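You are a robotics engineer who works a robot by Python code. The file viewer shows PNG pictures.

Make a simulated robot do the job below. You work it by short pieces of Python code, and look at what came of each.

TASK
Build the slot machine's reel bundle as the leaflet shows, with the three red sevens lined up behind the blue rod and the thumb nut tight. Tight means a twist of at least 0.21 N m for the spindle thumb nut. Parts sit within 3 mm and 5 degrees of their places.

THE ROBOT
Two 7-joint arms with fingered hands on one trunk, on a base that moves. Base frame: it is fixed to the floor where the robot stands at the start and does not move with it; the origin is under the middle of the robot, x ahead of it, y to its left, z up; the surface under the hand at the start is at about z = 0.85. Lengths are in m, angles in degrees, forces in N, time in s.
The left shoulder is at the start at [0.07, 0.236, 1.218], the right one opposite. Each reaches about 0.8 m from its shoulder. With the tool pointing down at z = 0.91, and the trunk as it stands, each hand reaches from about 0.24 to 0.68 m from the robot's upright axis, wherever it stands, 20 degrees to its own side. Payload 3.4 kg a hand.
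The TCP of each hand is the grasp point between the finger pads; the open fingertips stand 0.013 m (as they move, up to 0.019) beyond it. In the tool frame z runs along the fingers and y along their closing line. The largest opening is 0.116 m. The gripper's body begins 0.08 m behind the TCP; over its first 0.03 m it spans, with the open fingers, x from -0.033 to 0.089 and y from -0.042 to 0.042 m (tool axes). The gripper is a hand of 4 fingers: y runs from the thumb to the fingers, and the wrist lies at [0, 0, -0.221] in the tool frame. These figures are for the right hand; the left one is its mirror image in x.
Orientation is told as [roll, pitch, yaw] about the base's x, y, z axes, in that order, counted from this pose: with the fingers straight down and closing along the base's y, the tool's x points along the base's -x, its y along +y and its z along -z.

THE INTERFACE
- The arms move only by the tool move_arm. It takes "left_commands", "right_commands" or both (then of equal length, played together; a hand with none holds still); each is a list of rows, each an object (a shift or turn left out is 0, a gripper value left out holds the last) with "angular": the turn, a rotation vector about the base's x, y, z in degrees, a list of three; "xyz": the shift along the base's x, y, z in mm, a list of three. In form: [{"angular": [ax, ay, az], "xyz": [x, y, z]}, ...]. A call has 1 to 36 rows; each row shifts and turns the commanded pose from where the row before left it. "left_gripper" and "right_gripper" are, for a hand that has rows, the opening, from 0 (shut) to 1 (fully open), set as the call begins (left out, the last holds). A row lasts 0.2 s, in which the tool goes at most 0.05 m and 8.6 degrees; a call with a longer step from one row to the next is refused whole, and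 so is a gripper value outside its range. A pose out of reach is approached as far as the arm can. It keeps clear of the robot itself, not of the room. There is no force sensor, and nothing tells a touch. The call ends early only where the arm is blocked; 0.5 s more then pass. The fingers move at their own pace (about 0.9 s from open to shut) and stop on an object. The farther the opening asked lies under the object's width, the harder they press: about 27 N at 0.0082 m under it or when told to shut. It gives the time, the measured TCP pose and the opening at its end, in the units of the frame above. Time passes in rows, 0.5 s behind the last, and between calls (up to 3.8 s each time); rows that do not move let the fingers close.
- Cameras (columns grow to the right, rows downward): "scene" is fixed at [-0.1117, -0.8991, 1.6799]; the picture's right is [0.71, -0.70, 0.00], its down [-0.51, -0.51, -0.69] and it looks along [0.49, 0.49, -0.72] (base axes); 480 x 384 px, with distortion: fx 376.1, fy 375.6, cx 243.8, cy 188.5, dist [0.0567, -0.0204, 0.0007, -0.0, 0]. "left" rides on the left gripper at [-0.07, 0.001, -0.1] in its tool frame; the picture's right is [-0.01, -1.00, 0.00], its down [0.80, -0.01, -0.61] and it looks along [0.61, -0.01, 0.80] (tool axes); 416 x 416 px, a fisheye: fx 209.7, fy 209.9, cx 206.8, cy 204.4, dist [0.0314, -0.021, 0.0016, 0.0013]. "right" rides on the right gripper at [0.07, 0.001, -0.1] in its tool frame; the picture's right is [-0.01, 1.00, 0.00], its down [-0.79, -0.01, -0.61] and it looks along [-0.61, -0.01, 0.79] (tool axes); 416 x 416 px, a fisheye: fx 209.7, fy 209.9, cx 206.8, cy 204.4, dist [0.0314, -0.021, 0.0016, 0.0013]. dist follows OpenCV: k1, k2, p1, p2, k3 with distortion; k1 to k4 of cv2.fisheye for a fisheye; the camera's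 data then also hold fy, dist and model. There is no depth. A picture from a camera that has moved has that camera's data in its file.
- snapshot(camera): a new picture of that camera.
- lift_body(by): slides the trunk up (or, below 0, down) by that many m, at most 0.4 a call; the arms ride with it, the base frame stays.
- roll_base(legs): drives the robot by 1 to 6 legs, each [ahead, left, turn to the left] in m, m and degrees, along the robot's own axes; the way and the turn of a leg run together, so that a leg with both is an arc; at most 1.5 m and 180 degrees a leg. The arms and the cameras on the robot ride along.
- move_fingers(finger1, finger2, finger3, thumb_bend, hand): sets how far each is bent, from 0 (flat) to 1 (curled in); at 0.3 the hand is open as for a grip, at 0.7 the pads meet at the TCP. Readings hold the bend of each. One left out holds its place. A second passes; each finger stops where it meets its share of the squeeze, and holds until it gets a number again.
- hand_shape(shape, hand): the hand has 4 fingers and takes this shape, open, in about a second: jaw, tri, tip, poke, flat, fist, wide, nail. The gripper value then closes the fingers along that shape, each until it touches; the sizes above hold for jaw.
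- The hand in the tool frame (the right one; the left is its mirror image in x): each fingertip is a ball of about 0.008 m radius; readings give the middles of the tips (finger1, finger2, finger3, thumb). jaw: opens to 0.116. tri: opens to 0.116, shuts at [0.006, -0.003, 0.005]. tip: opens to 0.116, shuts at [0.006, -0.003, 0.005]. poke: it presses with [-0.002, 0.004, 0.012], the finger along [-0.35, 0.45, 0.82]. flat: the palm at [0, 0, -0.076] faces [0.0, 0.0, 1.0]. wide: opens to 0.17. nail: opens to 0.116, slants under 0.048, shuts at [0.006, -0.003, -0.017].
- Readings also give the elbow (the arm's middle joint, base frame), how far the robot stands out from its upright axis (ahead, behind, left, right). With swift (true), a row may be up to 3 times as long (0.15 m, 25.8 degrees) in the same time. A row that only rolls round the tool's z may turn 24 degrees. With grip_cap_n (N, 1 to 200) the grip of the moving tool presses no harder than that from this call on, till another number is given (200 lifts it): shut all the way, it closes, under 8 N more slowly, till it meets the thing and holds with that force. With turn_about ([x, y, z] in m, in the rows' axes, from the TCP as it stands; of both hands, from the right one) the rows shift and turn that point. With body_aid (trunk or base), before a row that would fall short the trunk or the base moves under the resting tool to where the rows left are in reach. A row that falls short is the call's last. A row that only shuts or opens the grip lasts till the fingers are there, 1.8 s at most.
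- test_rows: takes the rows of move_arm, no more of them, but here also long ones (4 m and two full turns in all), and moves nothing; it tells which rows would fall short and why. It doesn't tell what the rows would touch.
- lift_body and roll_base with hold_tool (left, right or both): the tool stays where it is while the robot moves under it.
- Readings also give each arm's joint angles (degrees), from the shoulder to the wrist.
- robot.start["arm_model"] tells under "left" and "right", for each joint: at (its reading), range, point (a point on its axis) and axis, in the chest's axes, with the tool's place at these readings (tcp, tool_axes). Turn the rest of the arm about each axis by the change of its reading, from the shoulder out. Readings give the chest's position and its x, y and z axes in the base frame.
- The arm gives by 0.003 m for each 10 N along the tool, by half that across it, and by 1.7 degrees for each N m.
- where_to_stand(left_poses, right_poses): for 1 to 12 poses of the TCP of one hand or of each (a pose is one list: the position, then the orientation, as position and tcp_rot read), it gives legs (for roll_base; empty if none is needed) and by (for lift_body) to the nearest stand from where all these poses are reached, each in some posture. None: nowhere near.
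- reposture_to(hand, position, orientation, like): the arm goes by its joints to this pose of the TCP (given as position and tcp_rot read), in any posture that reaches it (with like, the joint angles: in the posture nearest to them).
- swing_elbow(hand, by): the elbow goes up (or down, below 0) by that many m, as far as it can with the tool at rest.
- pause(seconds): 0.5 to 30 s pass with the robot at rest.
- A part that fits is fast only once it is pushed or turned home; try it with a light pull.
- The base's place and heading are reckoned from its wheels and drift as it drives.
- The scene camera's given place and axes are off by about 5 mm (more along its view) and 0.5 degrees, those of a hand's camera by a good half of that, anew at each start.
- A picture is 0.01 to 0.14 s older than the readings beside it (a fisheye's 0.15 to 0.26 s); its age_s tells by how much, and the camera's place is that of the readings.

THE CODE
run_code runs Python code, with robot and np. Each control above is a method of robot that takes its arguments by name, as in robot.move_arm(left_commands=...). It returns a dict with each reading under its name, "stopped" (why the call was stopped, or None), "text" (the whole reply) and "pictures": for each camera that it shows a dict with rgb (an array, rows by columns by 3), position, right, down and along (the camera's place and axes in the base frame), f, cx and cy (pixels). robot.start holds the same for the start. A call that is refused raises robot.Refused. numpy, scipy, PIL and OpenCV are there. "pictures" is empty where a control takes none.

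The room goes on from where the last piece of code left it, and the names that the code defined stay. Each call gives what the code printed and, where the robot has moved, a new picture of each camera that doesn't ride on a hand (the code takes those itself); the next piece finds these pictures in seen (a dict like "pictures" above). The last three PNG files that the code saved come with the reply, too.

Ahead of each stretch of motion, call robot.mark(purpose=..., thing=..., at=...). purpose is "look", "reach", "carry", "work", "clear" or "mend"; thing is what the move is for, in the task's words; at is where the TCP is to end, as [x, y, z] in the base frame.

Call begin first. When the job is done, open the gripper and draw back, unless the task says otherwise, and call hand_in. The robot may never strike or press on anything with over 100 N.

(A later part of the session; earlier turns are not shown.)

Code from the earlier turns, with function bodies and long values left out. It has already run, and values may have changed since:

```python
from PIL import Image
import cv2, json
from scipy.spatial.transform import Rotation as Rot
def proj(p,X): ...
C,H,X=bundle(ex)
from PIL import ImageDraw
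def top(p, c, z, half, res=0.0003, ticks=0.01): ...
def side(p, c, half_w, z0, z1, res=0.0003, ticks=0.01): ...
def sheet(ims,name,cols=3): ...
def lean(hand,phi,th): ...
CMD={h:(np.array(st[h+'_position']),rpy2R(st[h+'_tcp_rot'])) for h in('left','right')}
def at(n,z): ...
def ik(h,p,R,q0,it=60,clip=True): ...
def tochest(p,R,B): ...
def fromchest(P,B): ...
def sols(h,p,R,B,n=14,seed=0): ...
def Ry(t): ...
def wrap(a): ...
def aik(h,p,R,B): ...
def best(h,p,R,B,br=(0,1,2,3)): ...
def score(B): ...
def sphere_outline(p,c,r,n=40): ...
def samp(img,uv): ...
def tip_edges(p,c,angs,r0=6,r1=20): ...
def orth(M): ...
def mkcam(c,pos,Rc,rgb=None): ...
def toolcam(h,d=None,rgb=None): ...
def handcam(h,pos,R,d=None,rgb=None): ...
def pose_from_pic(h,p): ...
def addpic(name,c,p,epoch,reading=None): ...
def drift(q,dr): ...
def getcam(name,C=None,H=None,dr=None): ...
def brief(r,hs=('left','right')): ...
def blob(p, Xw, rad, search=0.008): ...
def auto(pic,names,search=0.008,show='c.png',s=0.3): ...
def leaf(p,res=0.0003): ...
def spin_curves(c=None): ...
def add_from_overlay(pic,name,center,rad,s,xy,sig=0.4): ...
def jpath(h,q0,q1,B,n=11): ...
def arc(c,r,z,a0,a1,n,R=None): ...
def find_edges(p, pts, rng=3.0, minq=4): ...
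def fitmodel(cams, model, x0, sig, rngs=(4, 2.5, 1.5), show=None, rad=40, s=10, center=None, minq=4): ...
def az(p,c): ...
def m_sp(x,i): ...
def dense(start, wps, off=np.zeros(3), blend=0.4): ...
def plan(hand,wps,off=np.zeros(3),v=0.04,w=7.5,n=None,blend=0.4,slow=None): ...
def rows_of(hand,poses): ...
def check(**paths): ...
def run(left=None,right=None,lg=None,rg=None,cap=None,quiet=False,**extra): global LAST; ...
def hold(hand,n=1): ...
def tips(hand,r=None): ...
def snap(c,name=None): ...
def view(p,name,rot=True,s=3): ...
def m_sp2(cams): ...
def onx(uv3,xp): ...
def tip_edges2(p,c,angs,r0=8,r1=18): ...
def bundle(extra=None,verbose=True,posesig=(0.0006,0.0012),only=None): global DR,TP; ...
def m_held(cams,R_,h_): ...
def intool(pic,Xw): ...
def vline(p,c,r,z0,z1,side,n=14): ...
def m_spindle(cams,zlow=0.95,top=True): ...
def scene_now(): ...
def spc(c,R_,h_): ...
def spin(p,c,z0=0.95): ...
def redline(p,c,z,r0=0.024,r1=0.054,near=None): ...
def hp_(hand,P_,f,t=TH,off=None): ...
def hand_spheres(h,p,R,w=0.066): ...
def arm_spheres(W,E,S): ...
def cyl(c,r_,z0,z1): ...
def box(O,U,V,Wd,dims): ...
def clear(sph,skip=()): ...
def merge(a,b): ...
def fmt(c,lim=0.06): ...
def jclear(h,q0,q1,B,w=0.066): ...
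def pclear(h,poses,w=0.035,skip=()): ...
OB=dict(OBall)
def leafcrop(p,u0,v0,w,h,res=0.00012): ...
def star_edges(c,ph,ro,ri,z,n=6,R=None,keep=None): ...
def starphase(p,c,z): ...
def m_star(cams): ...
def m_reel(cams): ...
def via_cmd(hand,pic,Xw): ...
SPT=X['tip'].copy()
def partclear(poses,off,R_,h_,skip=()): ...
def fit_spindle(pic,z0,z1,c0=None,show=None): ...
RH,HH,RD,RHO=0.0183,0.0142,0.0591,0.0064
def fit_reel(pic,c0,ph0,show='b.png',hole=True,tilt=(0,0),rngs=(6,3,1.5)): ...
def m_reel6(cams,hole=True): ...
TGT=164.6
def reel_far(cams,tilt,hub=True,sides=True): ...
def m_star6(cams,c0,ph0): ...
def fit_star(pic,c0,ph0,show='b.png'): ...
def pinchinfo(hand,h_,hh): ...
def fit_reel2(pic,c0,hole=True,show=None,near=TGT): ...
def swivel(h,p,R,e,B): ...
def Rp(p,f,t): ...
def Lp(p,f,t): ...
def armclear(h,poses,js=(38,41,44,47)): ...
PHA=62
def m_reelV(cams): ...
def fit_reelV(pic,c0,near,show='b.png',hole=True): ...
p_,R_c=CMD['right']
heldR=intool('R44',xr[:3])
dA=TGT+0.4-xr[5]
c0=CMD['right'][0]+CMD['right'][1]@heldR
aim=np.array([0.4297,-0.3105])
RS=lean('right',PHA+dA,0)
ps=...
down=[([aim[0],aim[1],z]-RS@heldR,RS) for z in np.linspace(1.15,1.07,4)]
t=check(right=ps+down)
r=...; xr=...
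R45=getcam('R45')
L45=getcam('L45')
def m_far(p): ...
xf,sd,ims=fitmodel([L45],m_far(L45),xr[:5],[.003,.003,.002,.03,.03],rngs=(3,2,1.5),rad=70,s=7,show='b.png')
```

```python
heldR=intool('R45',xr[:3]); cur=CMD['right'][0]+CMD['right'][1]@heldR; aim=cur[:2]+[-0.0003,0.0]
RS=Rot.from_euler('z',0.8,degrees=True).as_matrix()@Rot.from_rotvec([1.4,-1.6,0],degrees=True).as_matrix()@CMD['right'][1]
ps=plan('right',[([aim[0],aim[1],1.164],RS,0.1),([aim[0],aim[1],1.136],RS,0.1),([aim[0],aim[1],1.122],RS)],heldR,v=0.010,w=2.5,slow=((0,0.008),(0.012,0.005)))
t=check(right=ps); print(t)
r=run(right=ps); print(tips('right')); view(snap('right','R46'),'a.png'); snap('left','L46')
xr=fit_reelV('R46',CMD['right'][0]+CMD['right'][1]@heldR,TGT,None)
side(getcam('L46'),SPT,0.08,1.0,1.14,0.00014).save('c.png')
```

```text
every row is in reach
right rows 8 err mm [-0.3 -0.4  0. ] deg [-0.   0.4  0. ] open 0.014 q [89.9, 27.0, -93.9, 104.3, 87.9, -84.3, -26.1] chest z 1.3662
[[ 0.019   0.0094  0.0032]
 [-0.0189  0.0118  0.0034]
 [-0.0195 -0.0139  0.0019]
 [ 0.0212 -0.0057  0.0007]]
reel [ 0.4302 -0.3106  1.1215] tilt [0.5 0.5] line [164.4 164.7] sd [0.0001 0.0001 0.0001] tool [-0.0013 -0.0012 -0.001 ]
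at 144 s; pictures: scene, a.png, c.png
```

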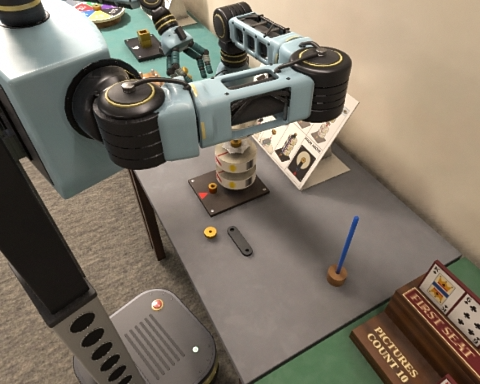

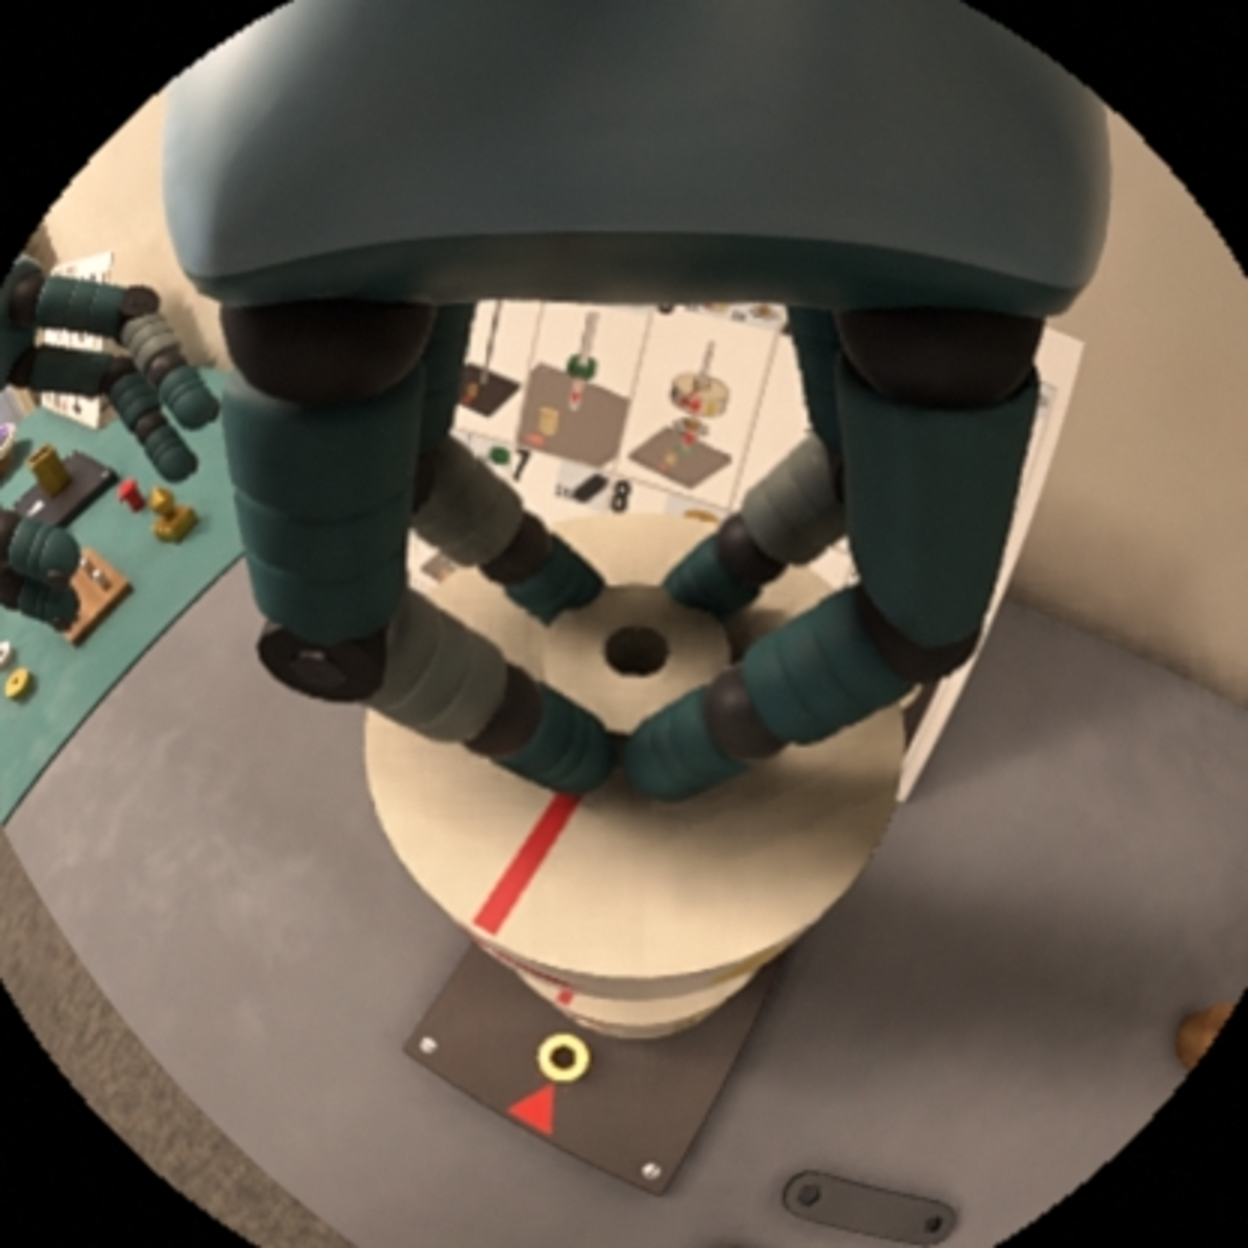

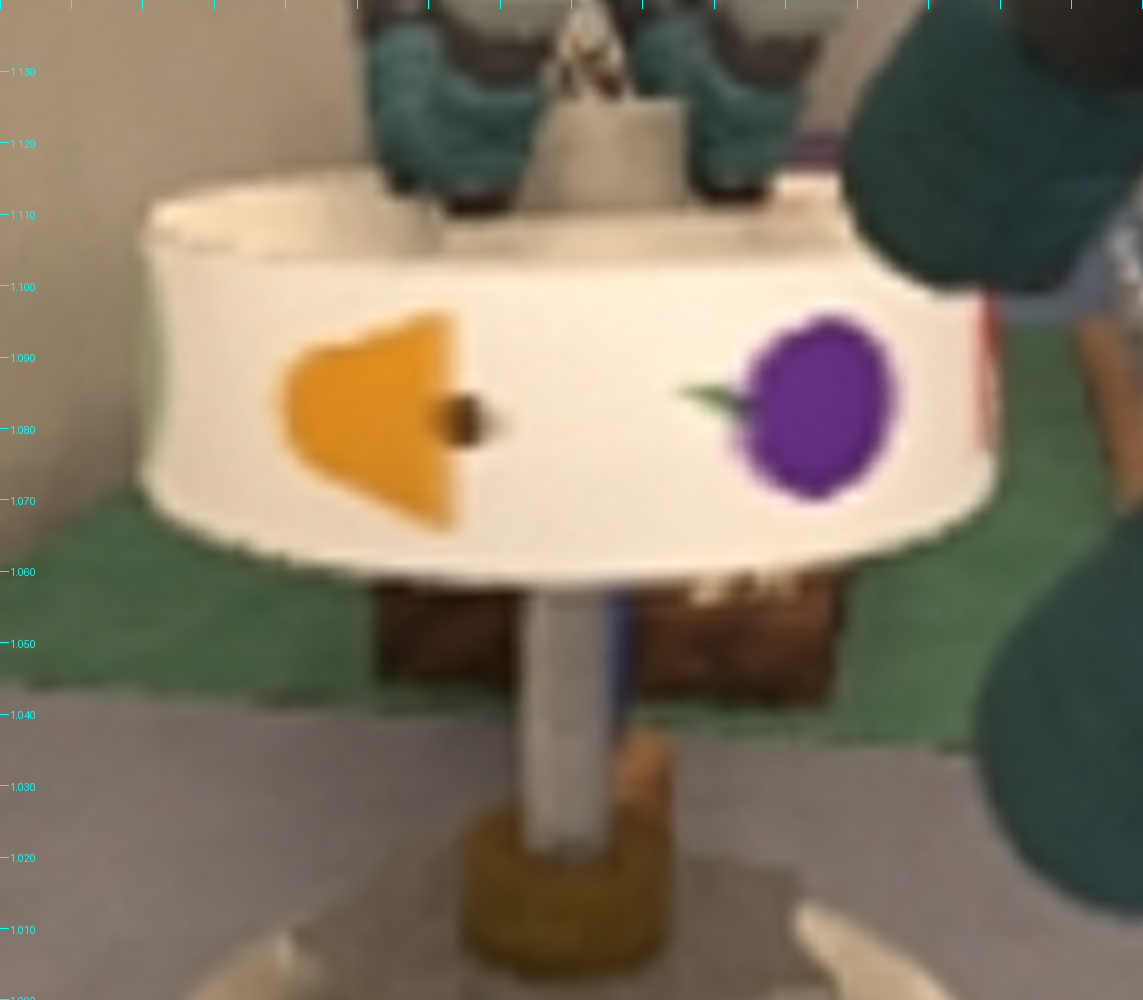

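```python
RS=Rot.from_euler('z',0.3,degrees=True).as_matrix()@CMD['right'][1]
ps=plan('right',[([aim[0],aim[1],1.0718],RS)],heldR,v=0.016,slow=((0,0.012),(0.005,0.005)))
r=run(right=ps); print(tips('right')); view(snap('right','R47'),'a.png'); snap('left','L47')
xr=fit_reelV('R47',CMD['right'][0]+CMD['right'][1]@heldR,TGT,None,hole=False)
side(getcam('L47'),SPT,0.09,0.86,1.13,0.00025).save('c.png')
```

```text
right rows 6 err mm [0.5 1.7 0.1] deg [-0.   0.4 -0.2] open 0.0146 q [85.1, 26.0, -98.2, 102.2, 82.3, -79.0, -26.3] chest z 1.3694
[[ 0.0189  0.01    0.0014]
 [-0.0189  0.0118  0.0034]
 [-0.0195 -0.0139  0.0019]
 [ 0.0209 -0.0059  0.0001]]
reel [ 0.4305 -0.3105  1.0715] tilt [0.1 0.7] line [164.7 164.7] sd [0.0001 0.0001 0.0001] tool [-0.0014 -0.0012 -0.0009]
at 146 s; pictures: scene, a.png, c.png
```

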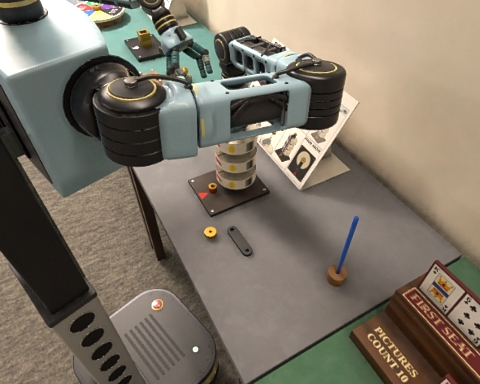

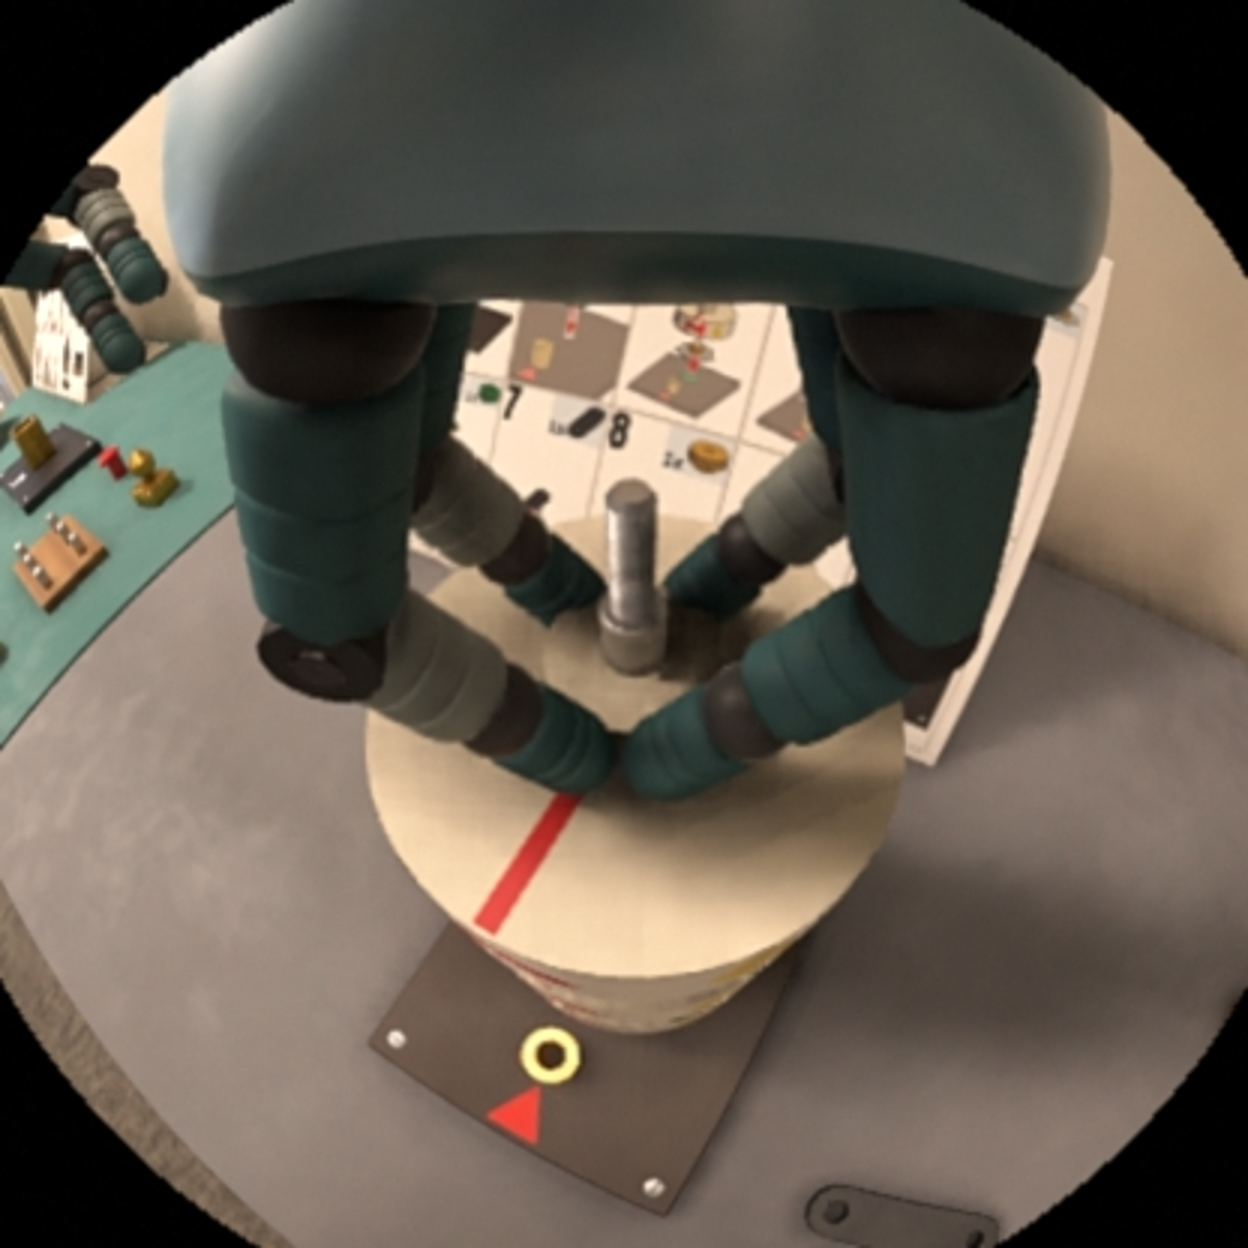

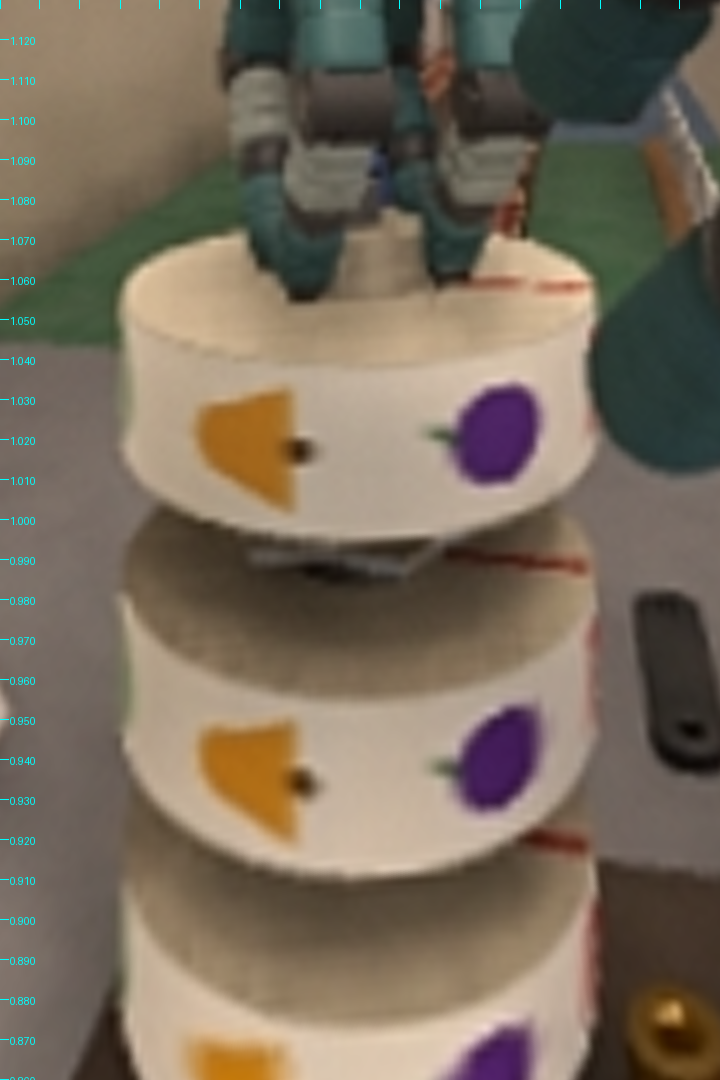

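```python
p_,R_c=CMD['right']
robot.mark(purpose='clear',thing='third reel',at=[float(v) for v in p_+[0,0,0.06]])
r=run(right=[(p_+[0,0,0.0015],R_c),(p_+[0,0,0.0035],R_c),(p_+[0,0,0.004],R_c)],rg=0.38,cap=200); print(tips('right'))
view(snap('right','R48'),'a.png')
xr=fit_reelV('R48',xr[:3],TGT,None,hole=False)
OB['stack']=cyl(SPT,0.059,0.86,1.0575); OB.pop('star',None); OB['hub']=cyl(SPT,0.0183,1.05,1.0715)
offP=np.array([0.019,0.0,0.003]); PHR=185
c0=CMD['right'][0]+CMD['right'][1]@offP
ps=plan('right',[(c0+[0,0,0.07],CMD['right'][1],0.3),Rp([0.40,-0.50,1.165],PHR,0),Rp(at('rodt',1.125),PHR,0)],offP,v=0.045,slow=((0.01,0.015),(0,0.02)))
more=[hp_('right',P_,PHR,0,offP) for P_ in(at('rodt',1.07),at('rodt',1.13),[0.35,-0.5,1.135],at('sock',1.13),at('sock',1.08))]
print(len(ps),pclear('right',ps,0.03)); armclear('right',ps[::2]+more[:2]); t=check(right=ps+more); print(t)
```

```text
right rows 3 err mm [ 0.2 -0.2 -0.2] deg [-0.1  0.3 -0.3] open 0.0454 q [85.4, 26.0, -97.8, 102.3, 82.7, -79.5, -26.3] chest z 1.3693
[[ 0.0188  0.0311  0.0043]
 [-0.0187  0.0304  0.0037]
 [-0.0187 -0.0307  0.004 ]
 [ 0.0189 -0.0311  0.0049]]
reel [ 0.4306 -0.3091  1.0717] tilt [-0.1  0.1] line [170.4 170.3] sd [0.0001 0.0001 0.0001] tool [-0.0017  0.0006  0.0027]
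13 hub 9 (tip), stack 10 (tip), spindle 19 (tip), rod 32 (tip)
 swivel 38 
 swivel 41 
 swivel 44 
 swivel 47 
every row is in reach
at 147 s; pictures: scene, a.png
```

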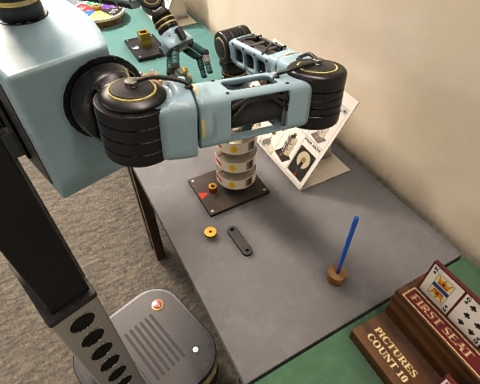

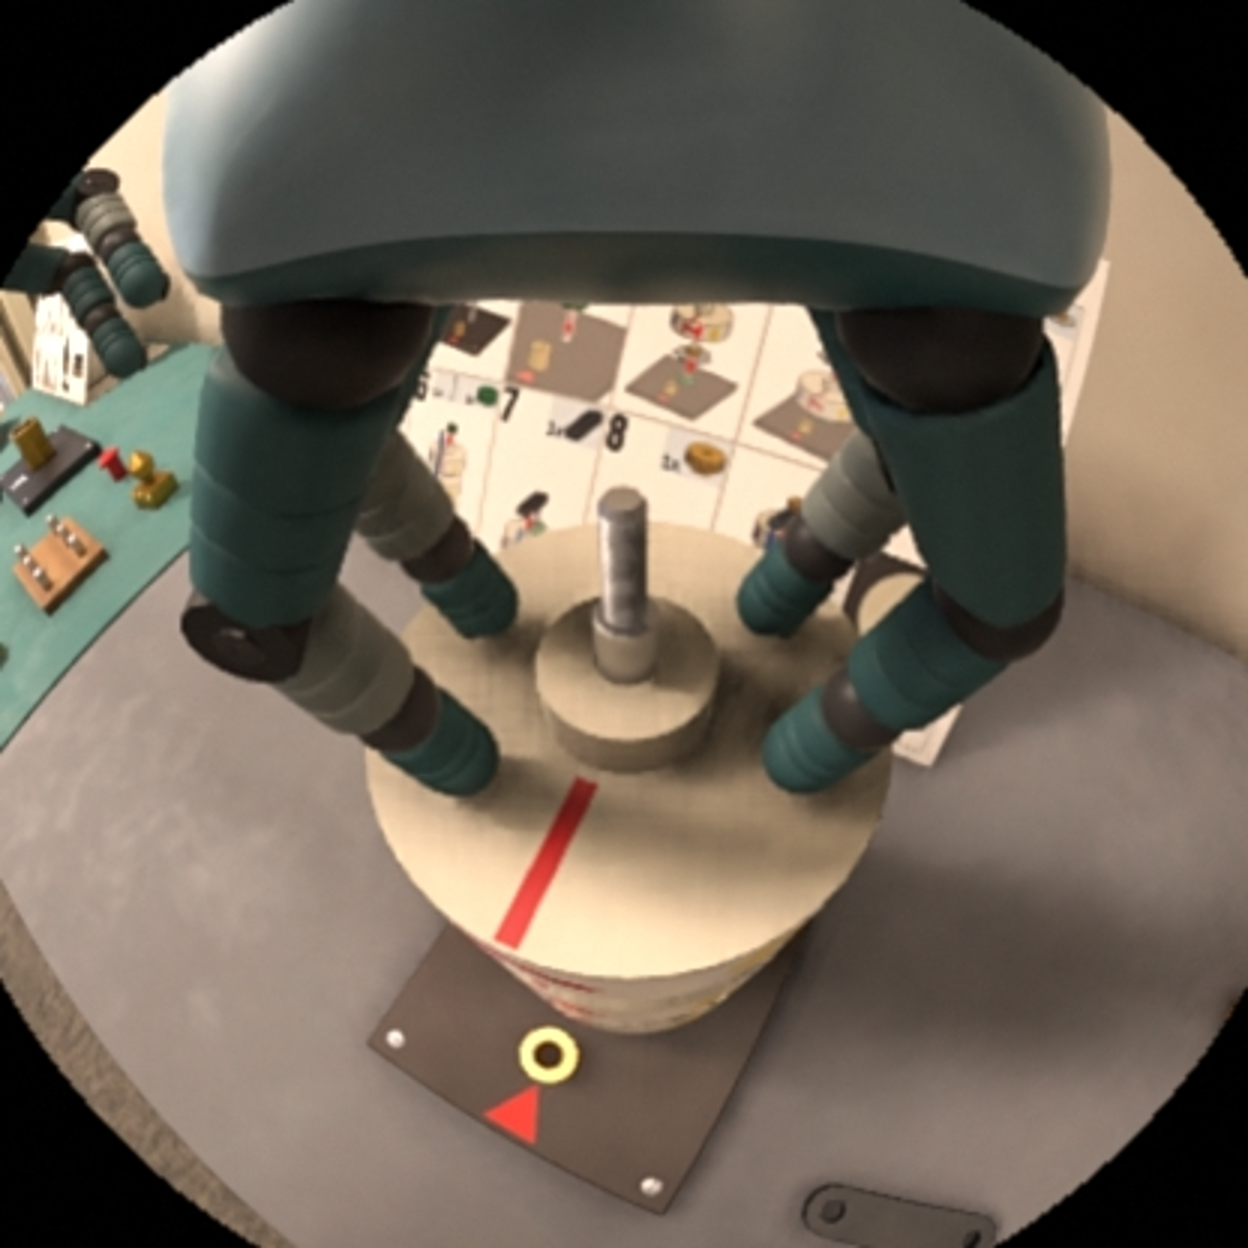

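```python
snap('left','L48'); L48=getcam('L48'); L47=getcam('L47')
def unwrap_drum(p,z0,z1,a0,a1,c=None,res=0.0002):
    c=SPT if c is None else c
    aa=np.radians(np.arange(a0,a1,np.degrees(res/RD))); zz=np.arange(z1,z0,-res)
    A,Z=np.meshgrid(aa,zz); P_=np.stack([c[0]+RD*np.cos(A),c[1]+RD*np.sin(A),Z],-1).reshape(-1,3)
    uv=proj(p,P_).reshape(A.shape+(2,)).astype(np.float32)
    im=Image.fromarray(cv2.remap(p['rgb'],uv[...,0],uv[...,1],cv2.INTER_CUBIC)); d=ImageDraw.Draw(im)
    for a in range(int(np.ceil(a0/10)*10),int(a1),10):
        x=(a-a0)/np.degrees(res/RD); d.line([x,0,x,12],fill=(0,255,255)); d.text((x+2,10),str(a),fill=(0,160,255))
    return im
sheet([unwrap_drum(L47,0.88,1.065,30,150),unwrap_drum(L48,0.88,1.065,30,150)],'a.png',2)
for z,r0 in((1.0575,0.03),(0.991,0.043),(0.9238,0.046)):
    print(z,np.round(redline(L47,SPT,z,r0,0.056,near=165),1),np.round(redline(L48,SPT,z,r0,0.056,near=165),1))
```

```text
1.0575 [179.3 171.7] [174.1 171.8]
0.991 [171.  166.4] [169.4 162.5]
0.9238 [168.7 163.7] [167.2 166.9]
at 147 s; pictures: a.png
```

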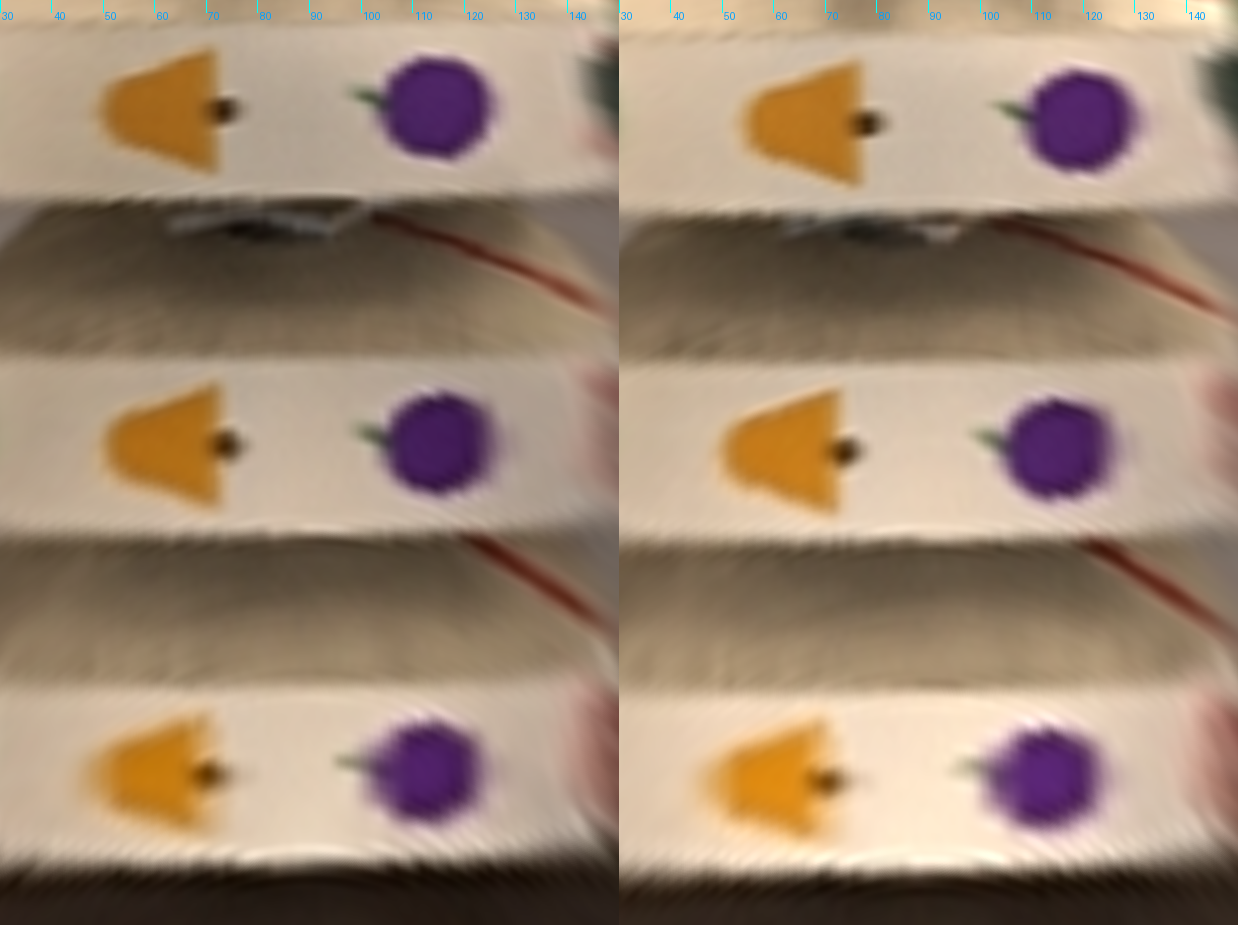

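```python
hv=intool('R48',xr[:3]); cur=CMD['right'][0]+CMD['right'][1]@hv; R0=CMD['right'][1]
def rz(a): return Rot.from_euler('z',a,degrees=True).as_matrix()
seq=[(-0.0025,0),(-0.0042,0),(-0.0042,0),(-0.0042,-2.0),(-0.0042,-4.0),(-0.0042,-5.6)]
pm=[(cur+[0,0,dz]-rz(a)@R0@hv,rz(a)@R0) for dz,a in seq]
robot.mark(purpose='mend',thing='third reel',at=[float(v) for v in pm[-1][0]])
r=run(right=pm); print(tips('right'))
view(snap('right','R49'),'a.png'); xr=fit_reelV('R49',xr[:3],TGT,None,hole=False)
snap('left','L49'); sheet([unwrap_drum(L48,0.88,1.065,30,150),unwrap_drum(getcam('L49'),0.88,1.065,30,150)],'b.png',2)
```

```text
right rows 6 err mm [-0.1 -0.7  0.9] deg [-0.5  0.3  0.3] open 0.0452 q [85.0, 25.5, -97.8, 102.0, 82.0, -80.0, -21.0] chest z 1.3698
[[ 0.0195  0.0301  0.0053]
 [-0.0187  0.0304  0.0037]
 [-0.0185 -0.0308  0.0049]
 [ 0.0189 -0.0311  0.0049]]
reel [ 0.4295 -0.3099  1.0703] tilt [ 0.4 -0.6] line [165.9 166.2] sd [0.0001 0.0001 0.0001] tool [-0.0008 -0.0001  0.0006]
at 149 s; pictures: scene, a.png, b.png
```

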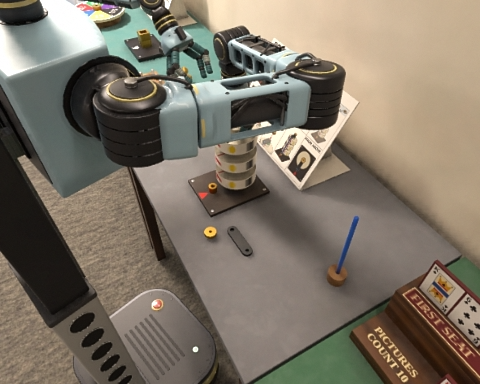

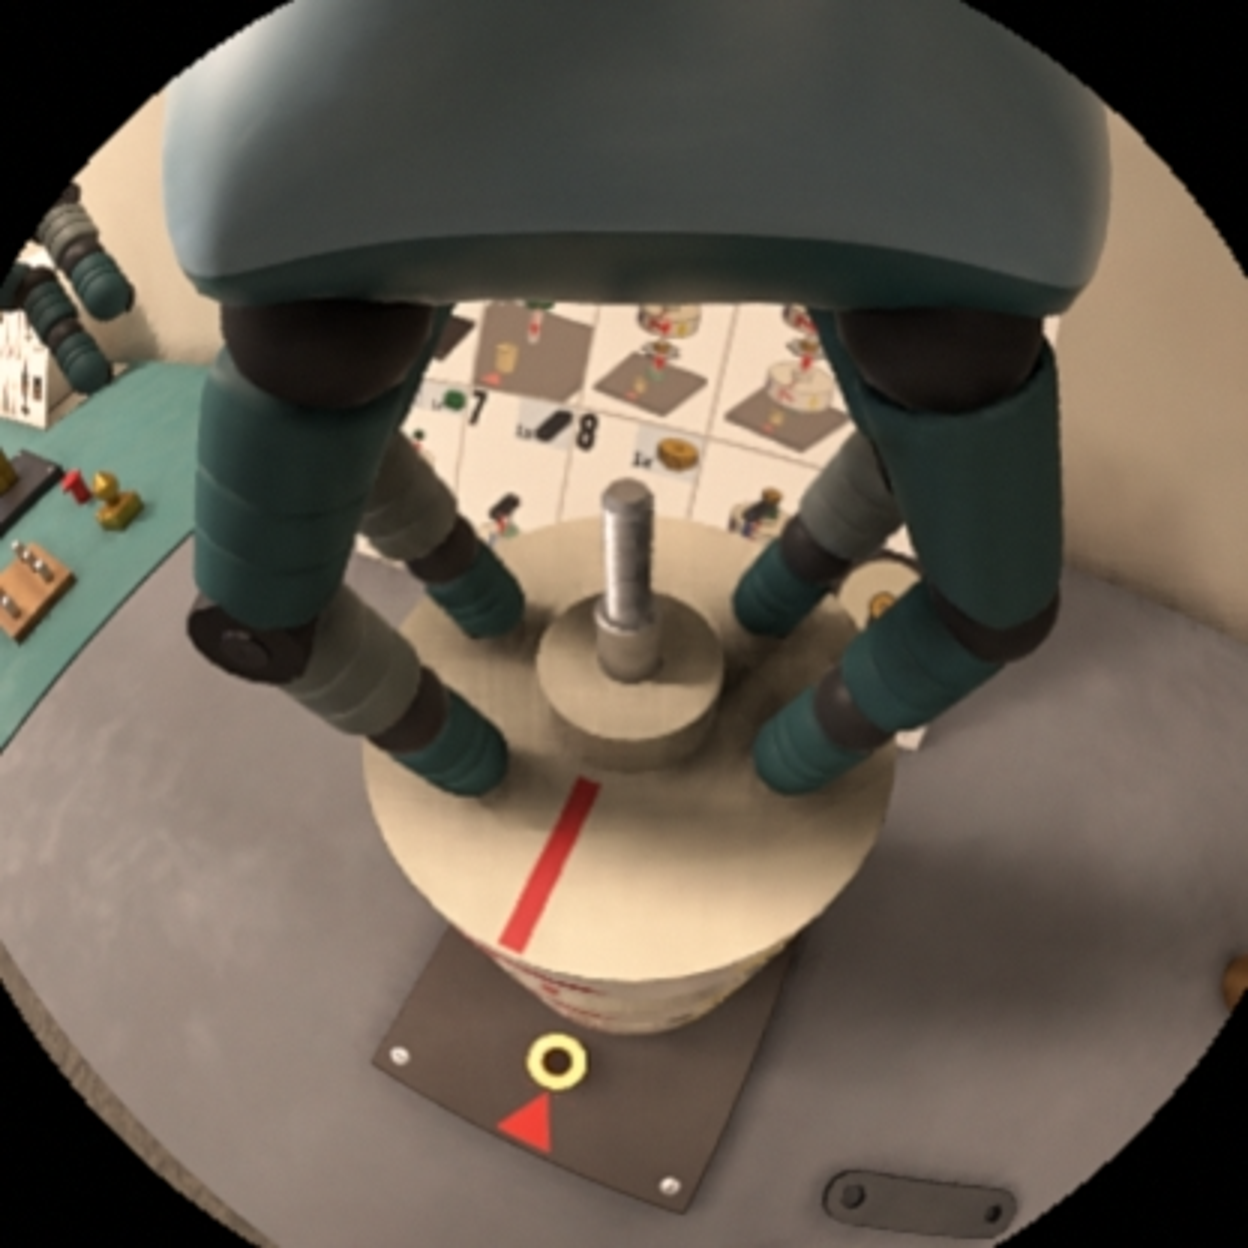

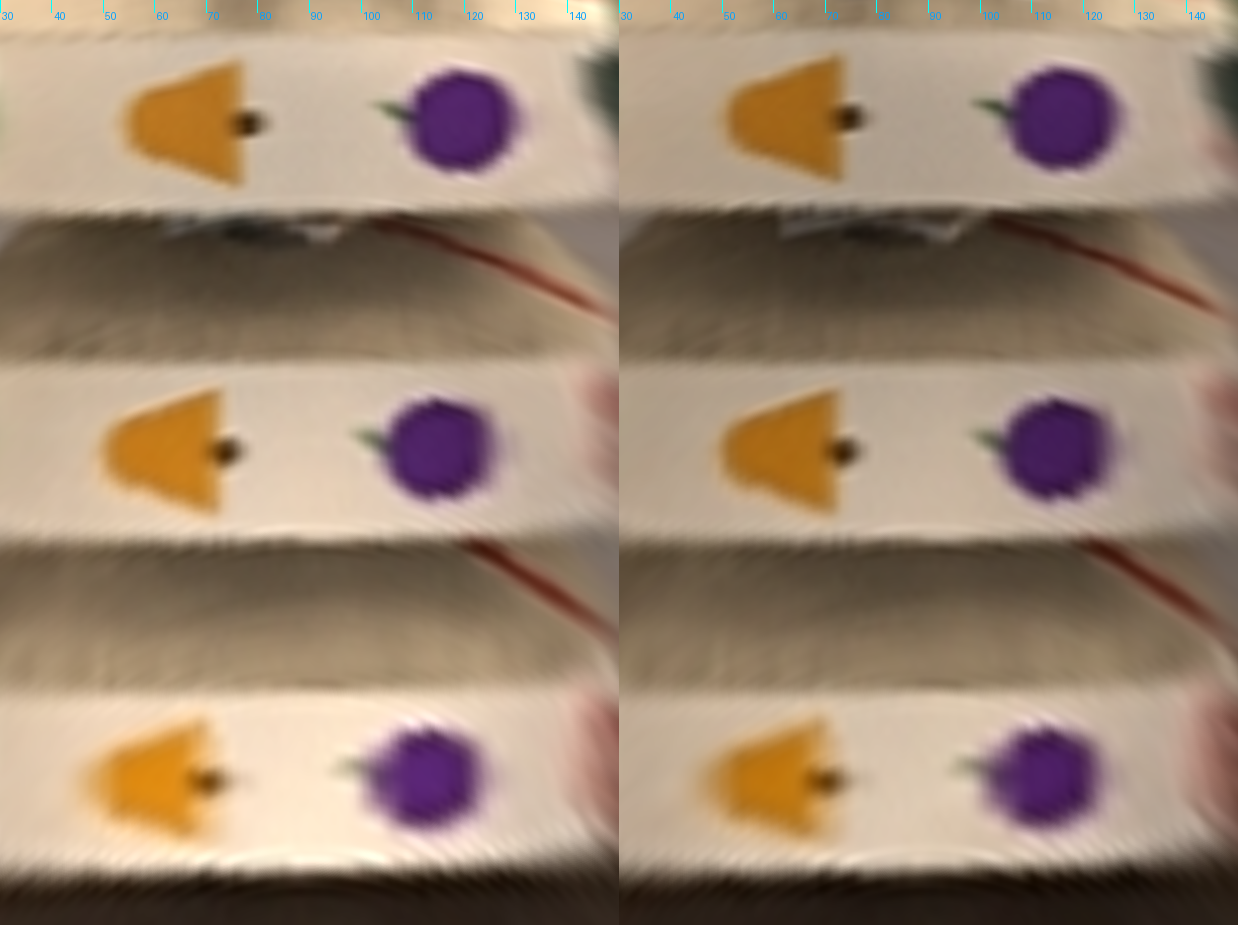

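```python
ZD=[0.9238,0.9910,1.0575]
def drum_centre(p,zt):
    def f(x,i):
        c=[x[0],x[1],zt]; a=az(p,c); d=np.linalg.norm(p['position'][:2]-np.array(c[:2])); b=np.degrees(np.arccos(RD/d))
        c=np.array([x[0],x[1],x[2]])
        out=[arc(c,RD,0,a-70,a+70,40),arc(c,RD,-0.0353,a-70,a+70,40)]
        for sg in(1,-1):
            t=np.radians(a+sg*b); out.append(c+np.stack([np.full(10,RD*np.cos(t)),np.full(10,RD*np.sin(t)),np.linspace(-0.002,-0.033,10)],1))
        return out
    x,sd,ims=fitmodel([p],f,[SPT[0],SPT[1],zt],[.002,.002,.002],rngs=(2.5,1.5,1.2),rad=50,s=8); return x,ims[0]
def plum(p,c):
    res=0.0002; a0=95; im=np.array(unwrap_drum(p,c[2]-0.034,c[2]-0.001,a0,135,c,res)).astype(float)[:]
    w=np.clip((im[...,2]-im[...,1])/(im.sum(2)+1)-0.05,0,None); w[:26]=0
    w=(w>0.4*w.max()); return a0+np.nonzero(w)[1].mean()*np.degrees(res/RD)
def reels(p,show=None):
    o=[];ims=[]
    for zt in ZD:
        c,im=drum_centre(p,zt); o.append(plum(p,c)); ims.append(im); print(np.round(c,4),'plum %.1f'%o[-1])
    if show: sheet(ims,show)
    return o
for n in('L47','L48','L49'): print(n); reels(getcam(n),'a.png')
```

```text
L47
[ 0.4295 -0.3154  0.9233] plum 114.1
[ 0.4292 -0.317   0.989 ] plum 116.1
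[ 0.4294 -0.3173  1.0575] plum 116.1
L48
[ 0.4297 -0.3135  0.924 ] plum 114.0
[ 0.4296 -0.3155  0.9892] plum 116.2
[ 0.4303 -0.314   1.0564] plum 121.4
L49
[ 0.4298 -0.3142  0.9233] plum 114.1
[ 0.4296 -0.3148  0.9897] plum 115.7
[ 0.4301 -0.3151  1.0568] plum 117.8
at 149 s; pictures: none, as the robot has not moved
```

```python
seq=[(-0.0042,-7.4),(-0.0042,-7.4),(0.0,-7.4),(0.012,-7.4)]
pm=[(cur+[0,0,dz]-rz(a)@R0@hv,rz(a)@R0) for dz,a in seq]
r=run(right=pm)
view(snap('right','R50'),'a.png'); xr=fit_reelV('R50',xr[:3],TGT,None,hole=False)
snap('left','L50'); reels(getcam('L50'))
c0=CMD['right'][0]+CMD['right'][1]@offP
ps=plan('right',[(c0+[0,0,0.06],CMD['right'][1],0.3),Rp([0.40,-0.50,1.165],PHR,0),Rp(at('rodt',1.125),PHR,0)],offP,v=0.045,slow=((0.01,0.02),(0,0.02)))
print(len(ps),pclear('right',ps,0.03)); t=check(right=ps+more); print(t)
if abs(xr[5]-TGT)<1.8 and 'every row' in t:
    robot.mark(purpose='reach',thing='blue rod',at=[0.402,-0.712,1.075])
    r=run(right=ps,rg=0.30); print(tips('right'))
    view(snap('right','R51'),'b.png'); view(snap('left','L51'),'c.png'); reels(getcam('L51'))
```

```text
right rows 4 err mm [ 0.5 -0.7 -1.6] deg [-0.2 -0.2  0. ] open 0.0441 q [85.9, 26.3, -96.5, 103.4, 82.8, -81.3, -18.5] chest z 1.3697
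reel [ 0.431  -0.3095  1.0741] tilt [0.2 0.2] line [163.8 164. ] sd [0.0001 0.0001 0.0001] tool [-0.0023 -0.      0.0119]
[ 0.4296 -0.314   0.9239] plum 114.0
[ 0.4291 -0.3157  0.9896] plum 115.5
[ 0.4301 -0.3166  1.0556] plum 114.9
13 hub 16 (tip), spindle 19 (tip), stack 24 (tip), rod 32 (tip)
every row is in reach
right rows 13 err mm [ 0.   0.1 -3.9] deg [ 0.1 -0.2  0.1] open 0.0338 q [85.7, 88.7, -89.9, 107.1, 88.7, -85.8, -77.0] chest z 1.3711
[[ 0.0193  0.0254  0.0048]
 [-0.0188  0.0251  0.0056]
 [-0.0191 -0.0254  0.0051]
 [ 0.0186 -0.0247  0.0048]]
[ 0.429  -0.3127  0.9229] plum 113.7
[ 0.4286 -0.3148  0.9882] plum 115.6
[ 0.4295 -0.3108  1.0573] plum 113.7
at 154 s; pictures: scene, a.png, b.png, c.png
```

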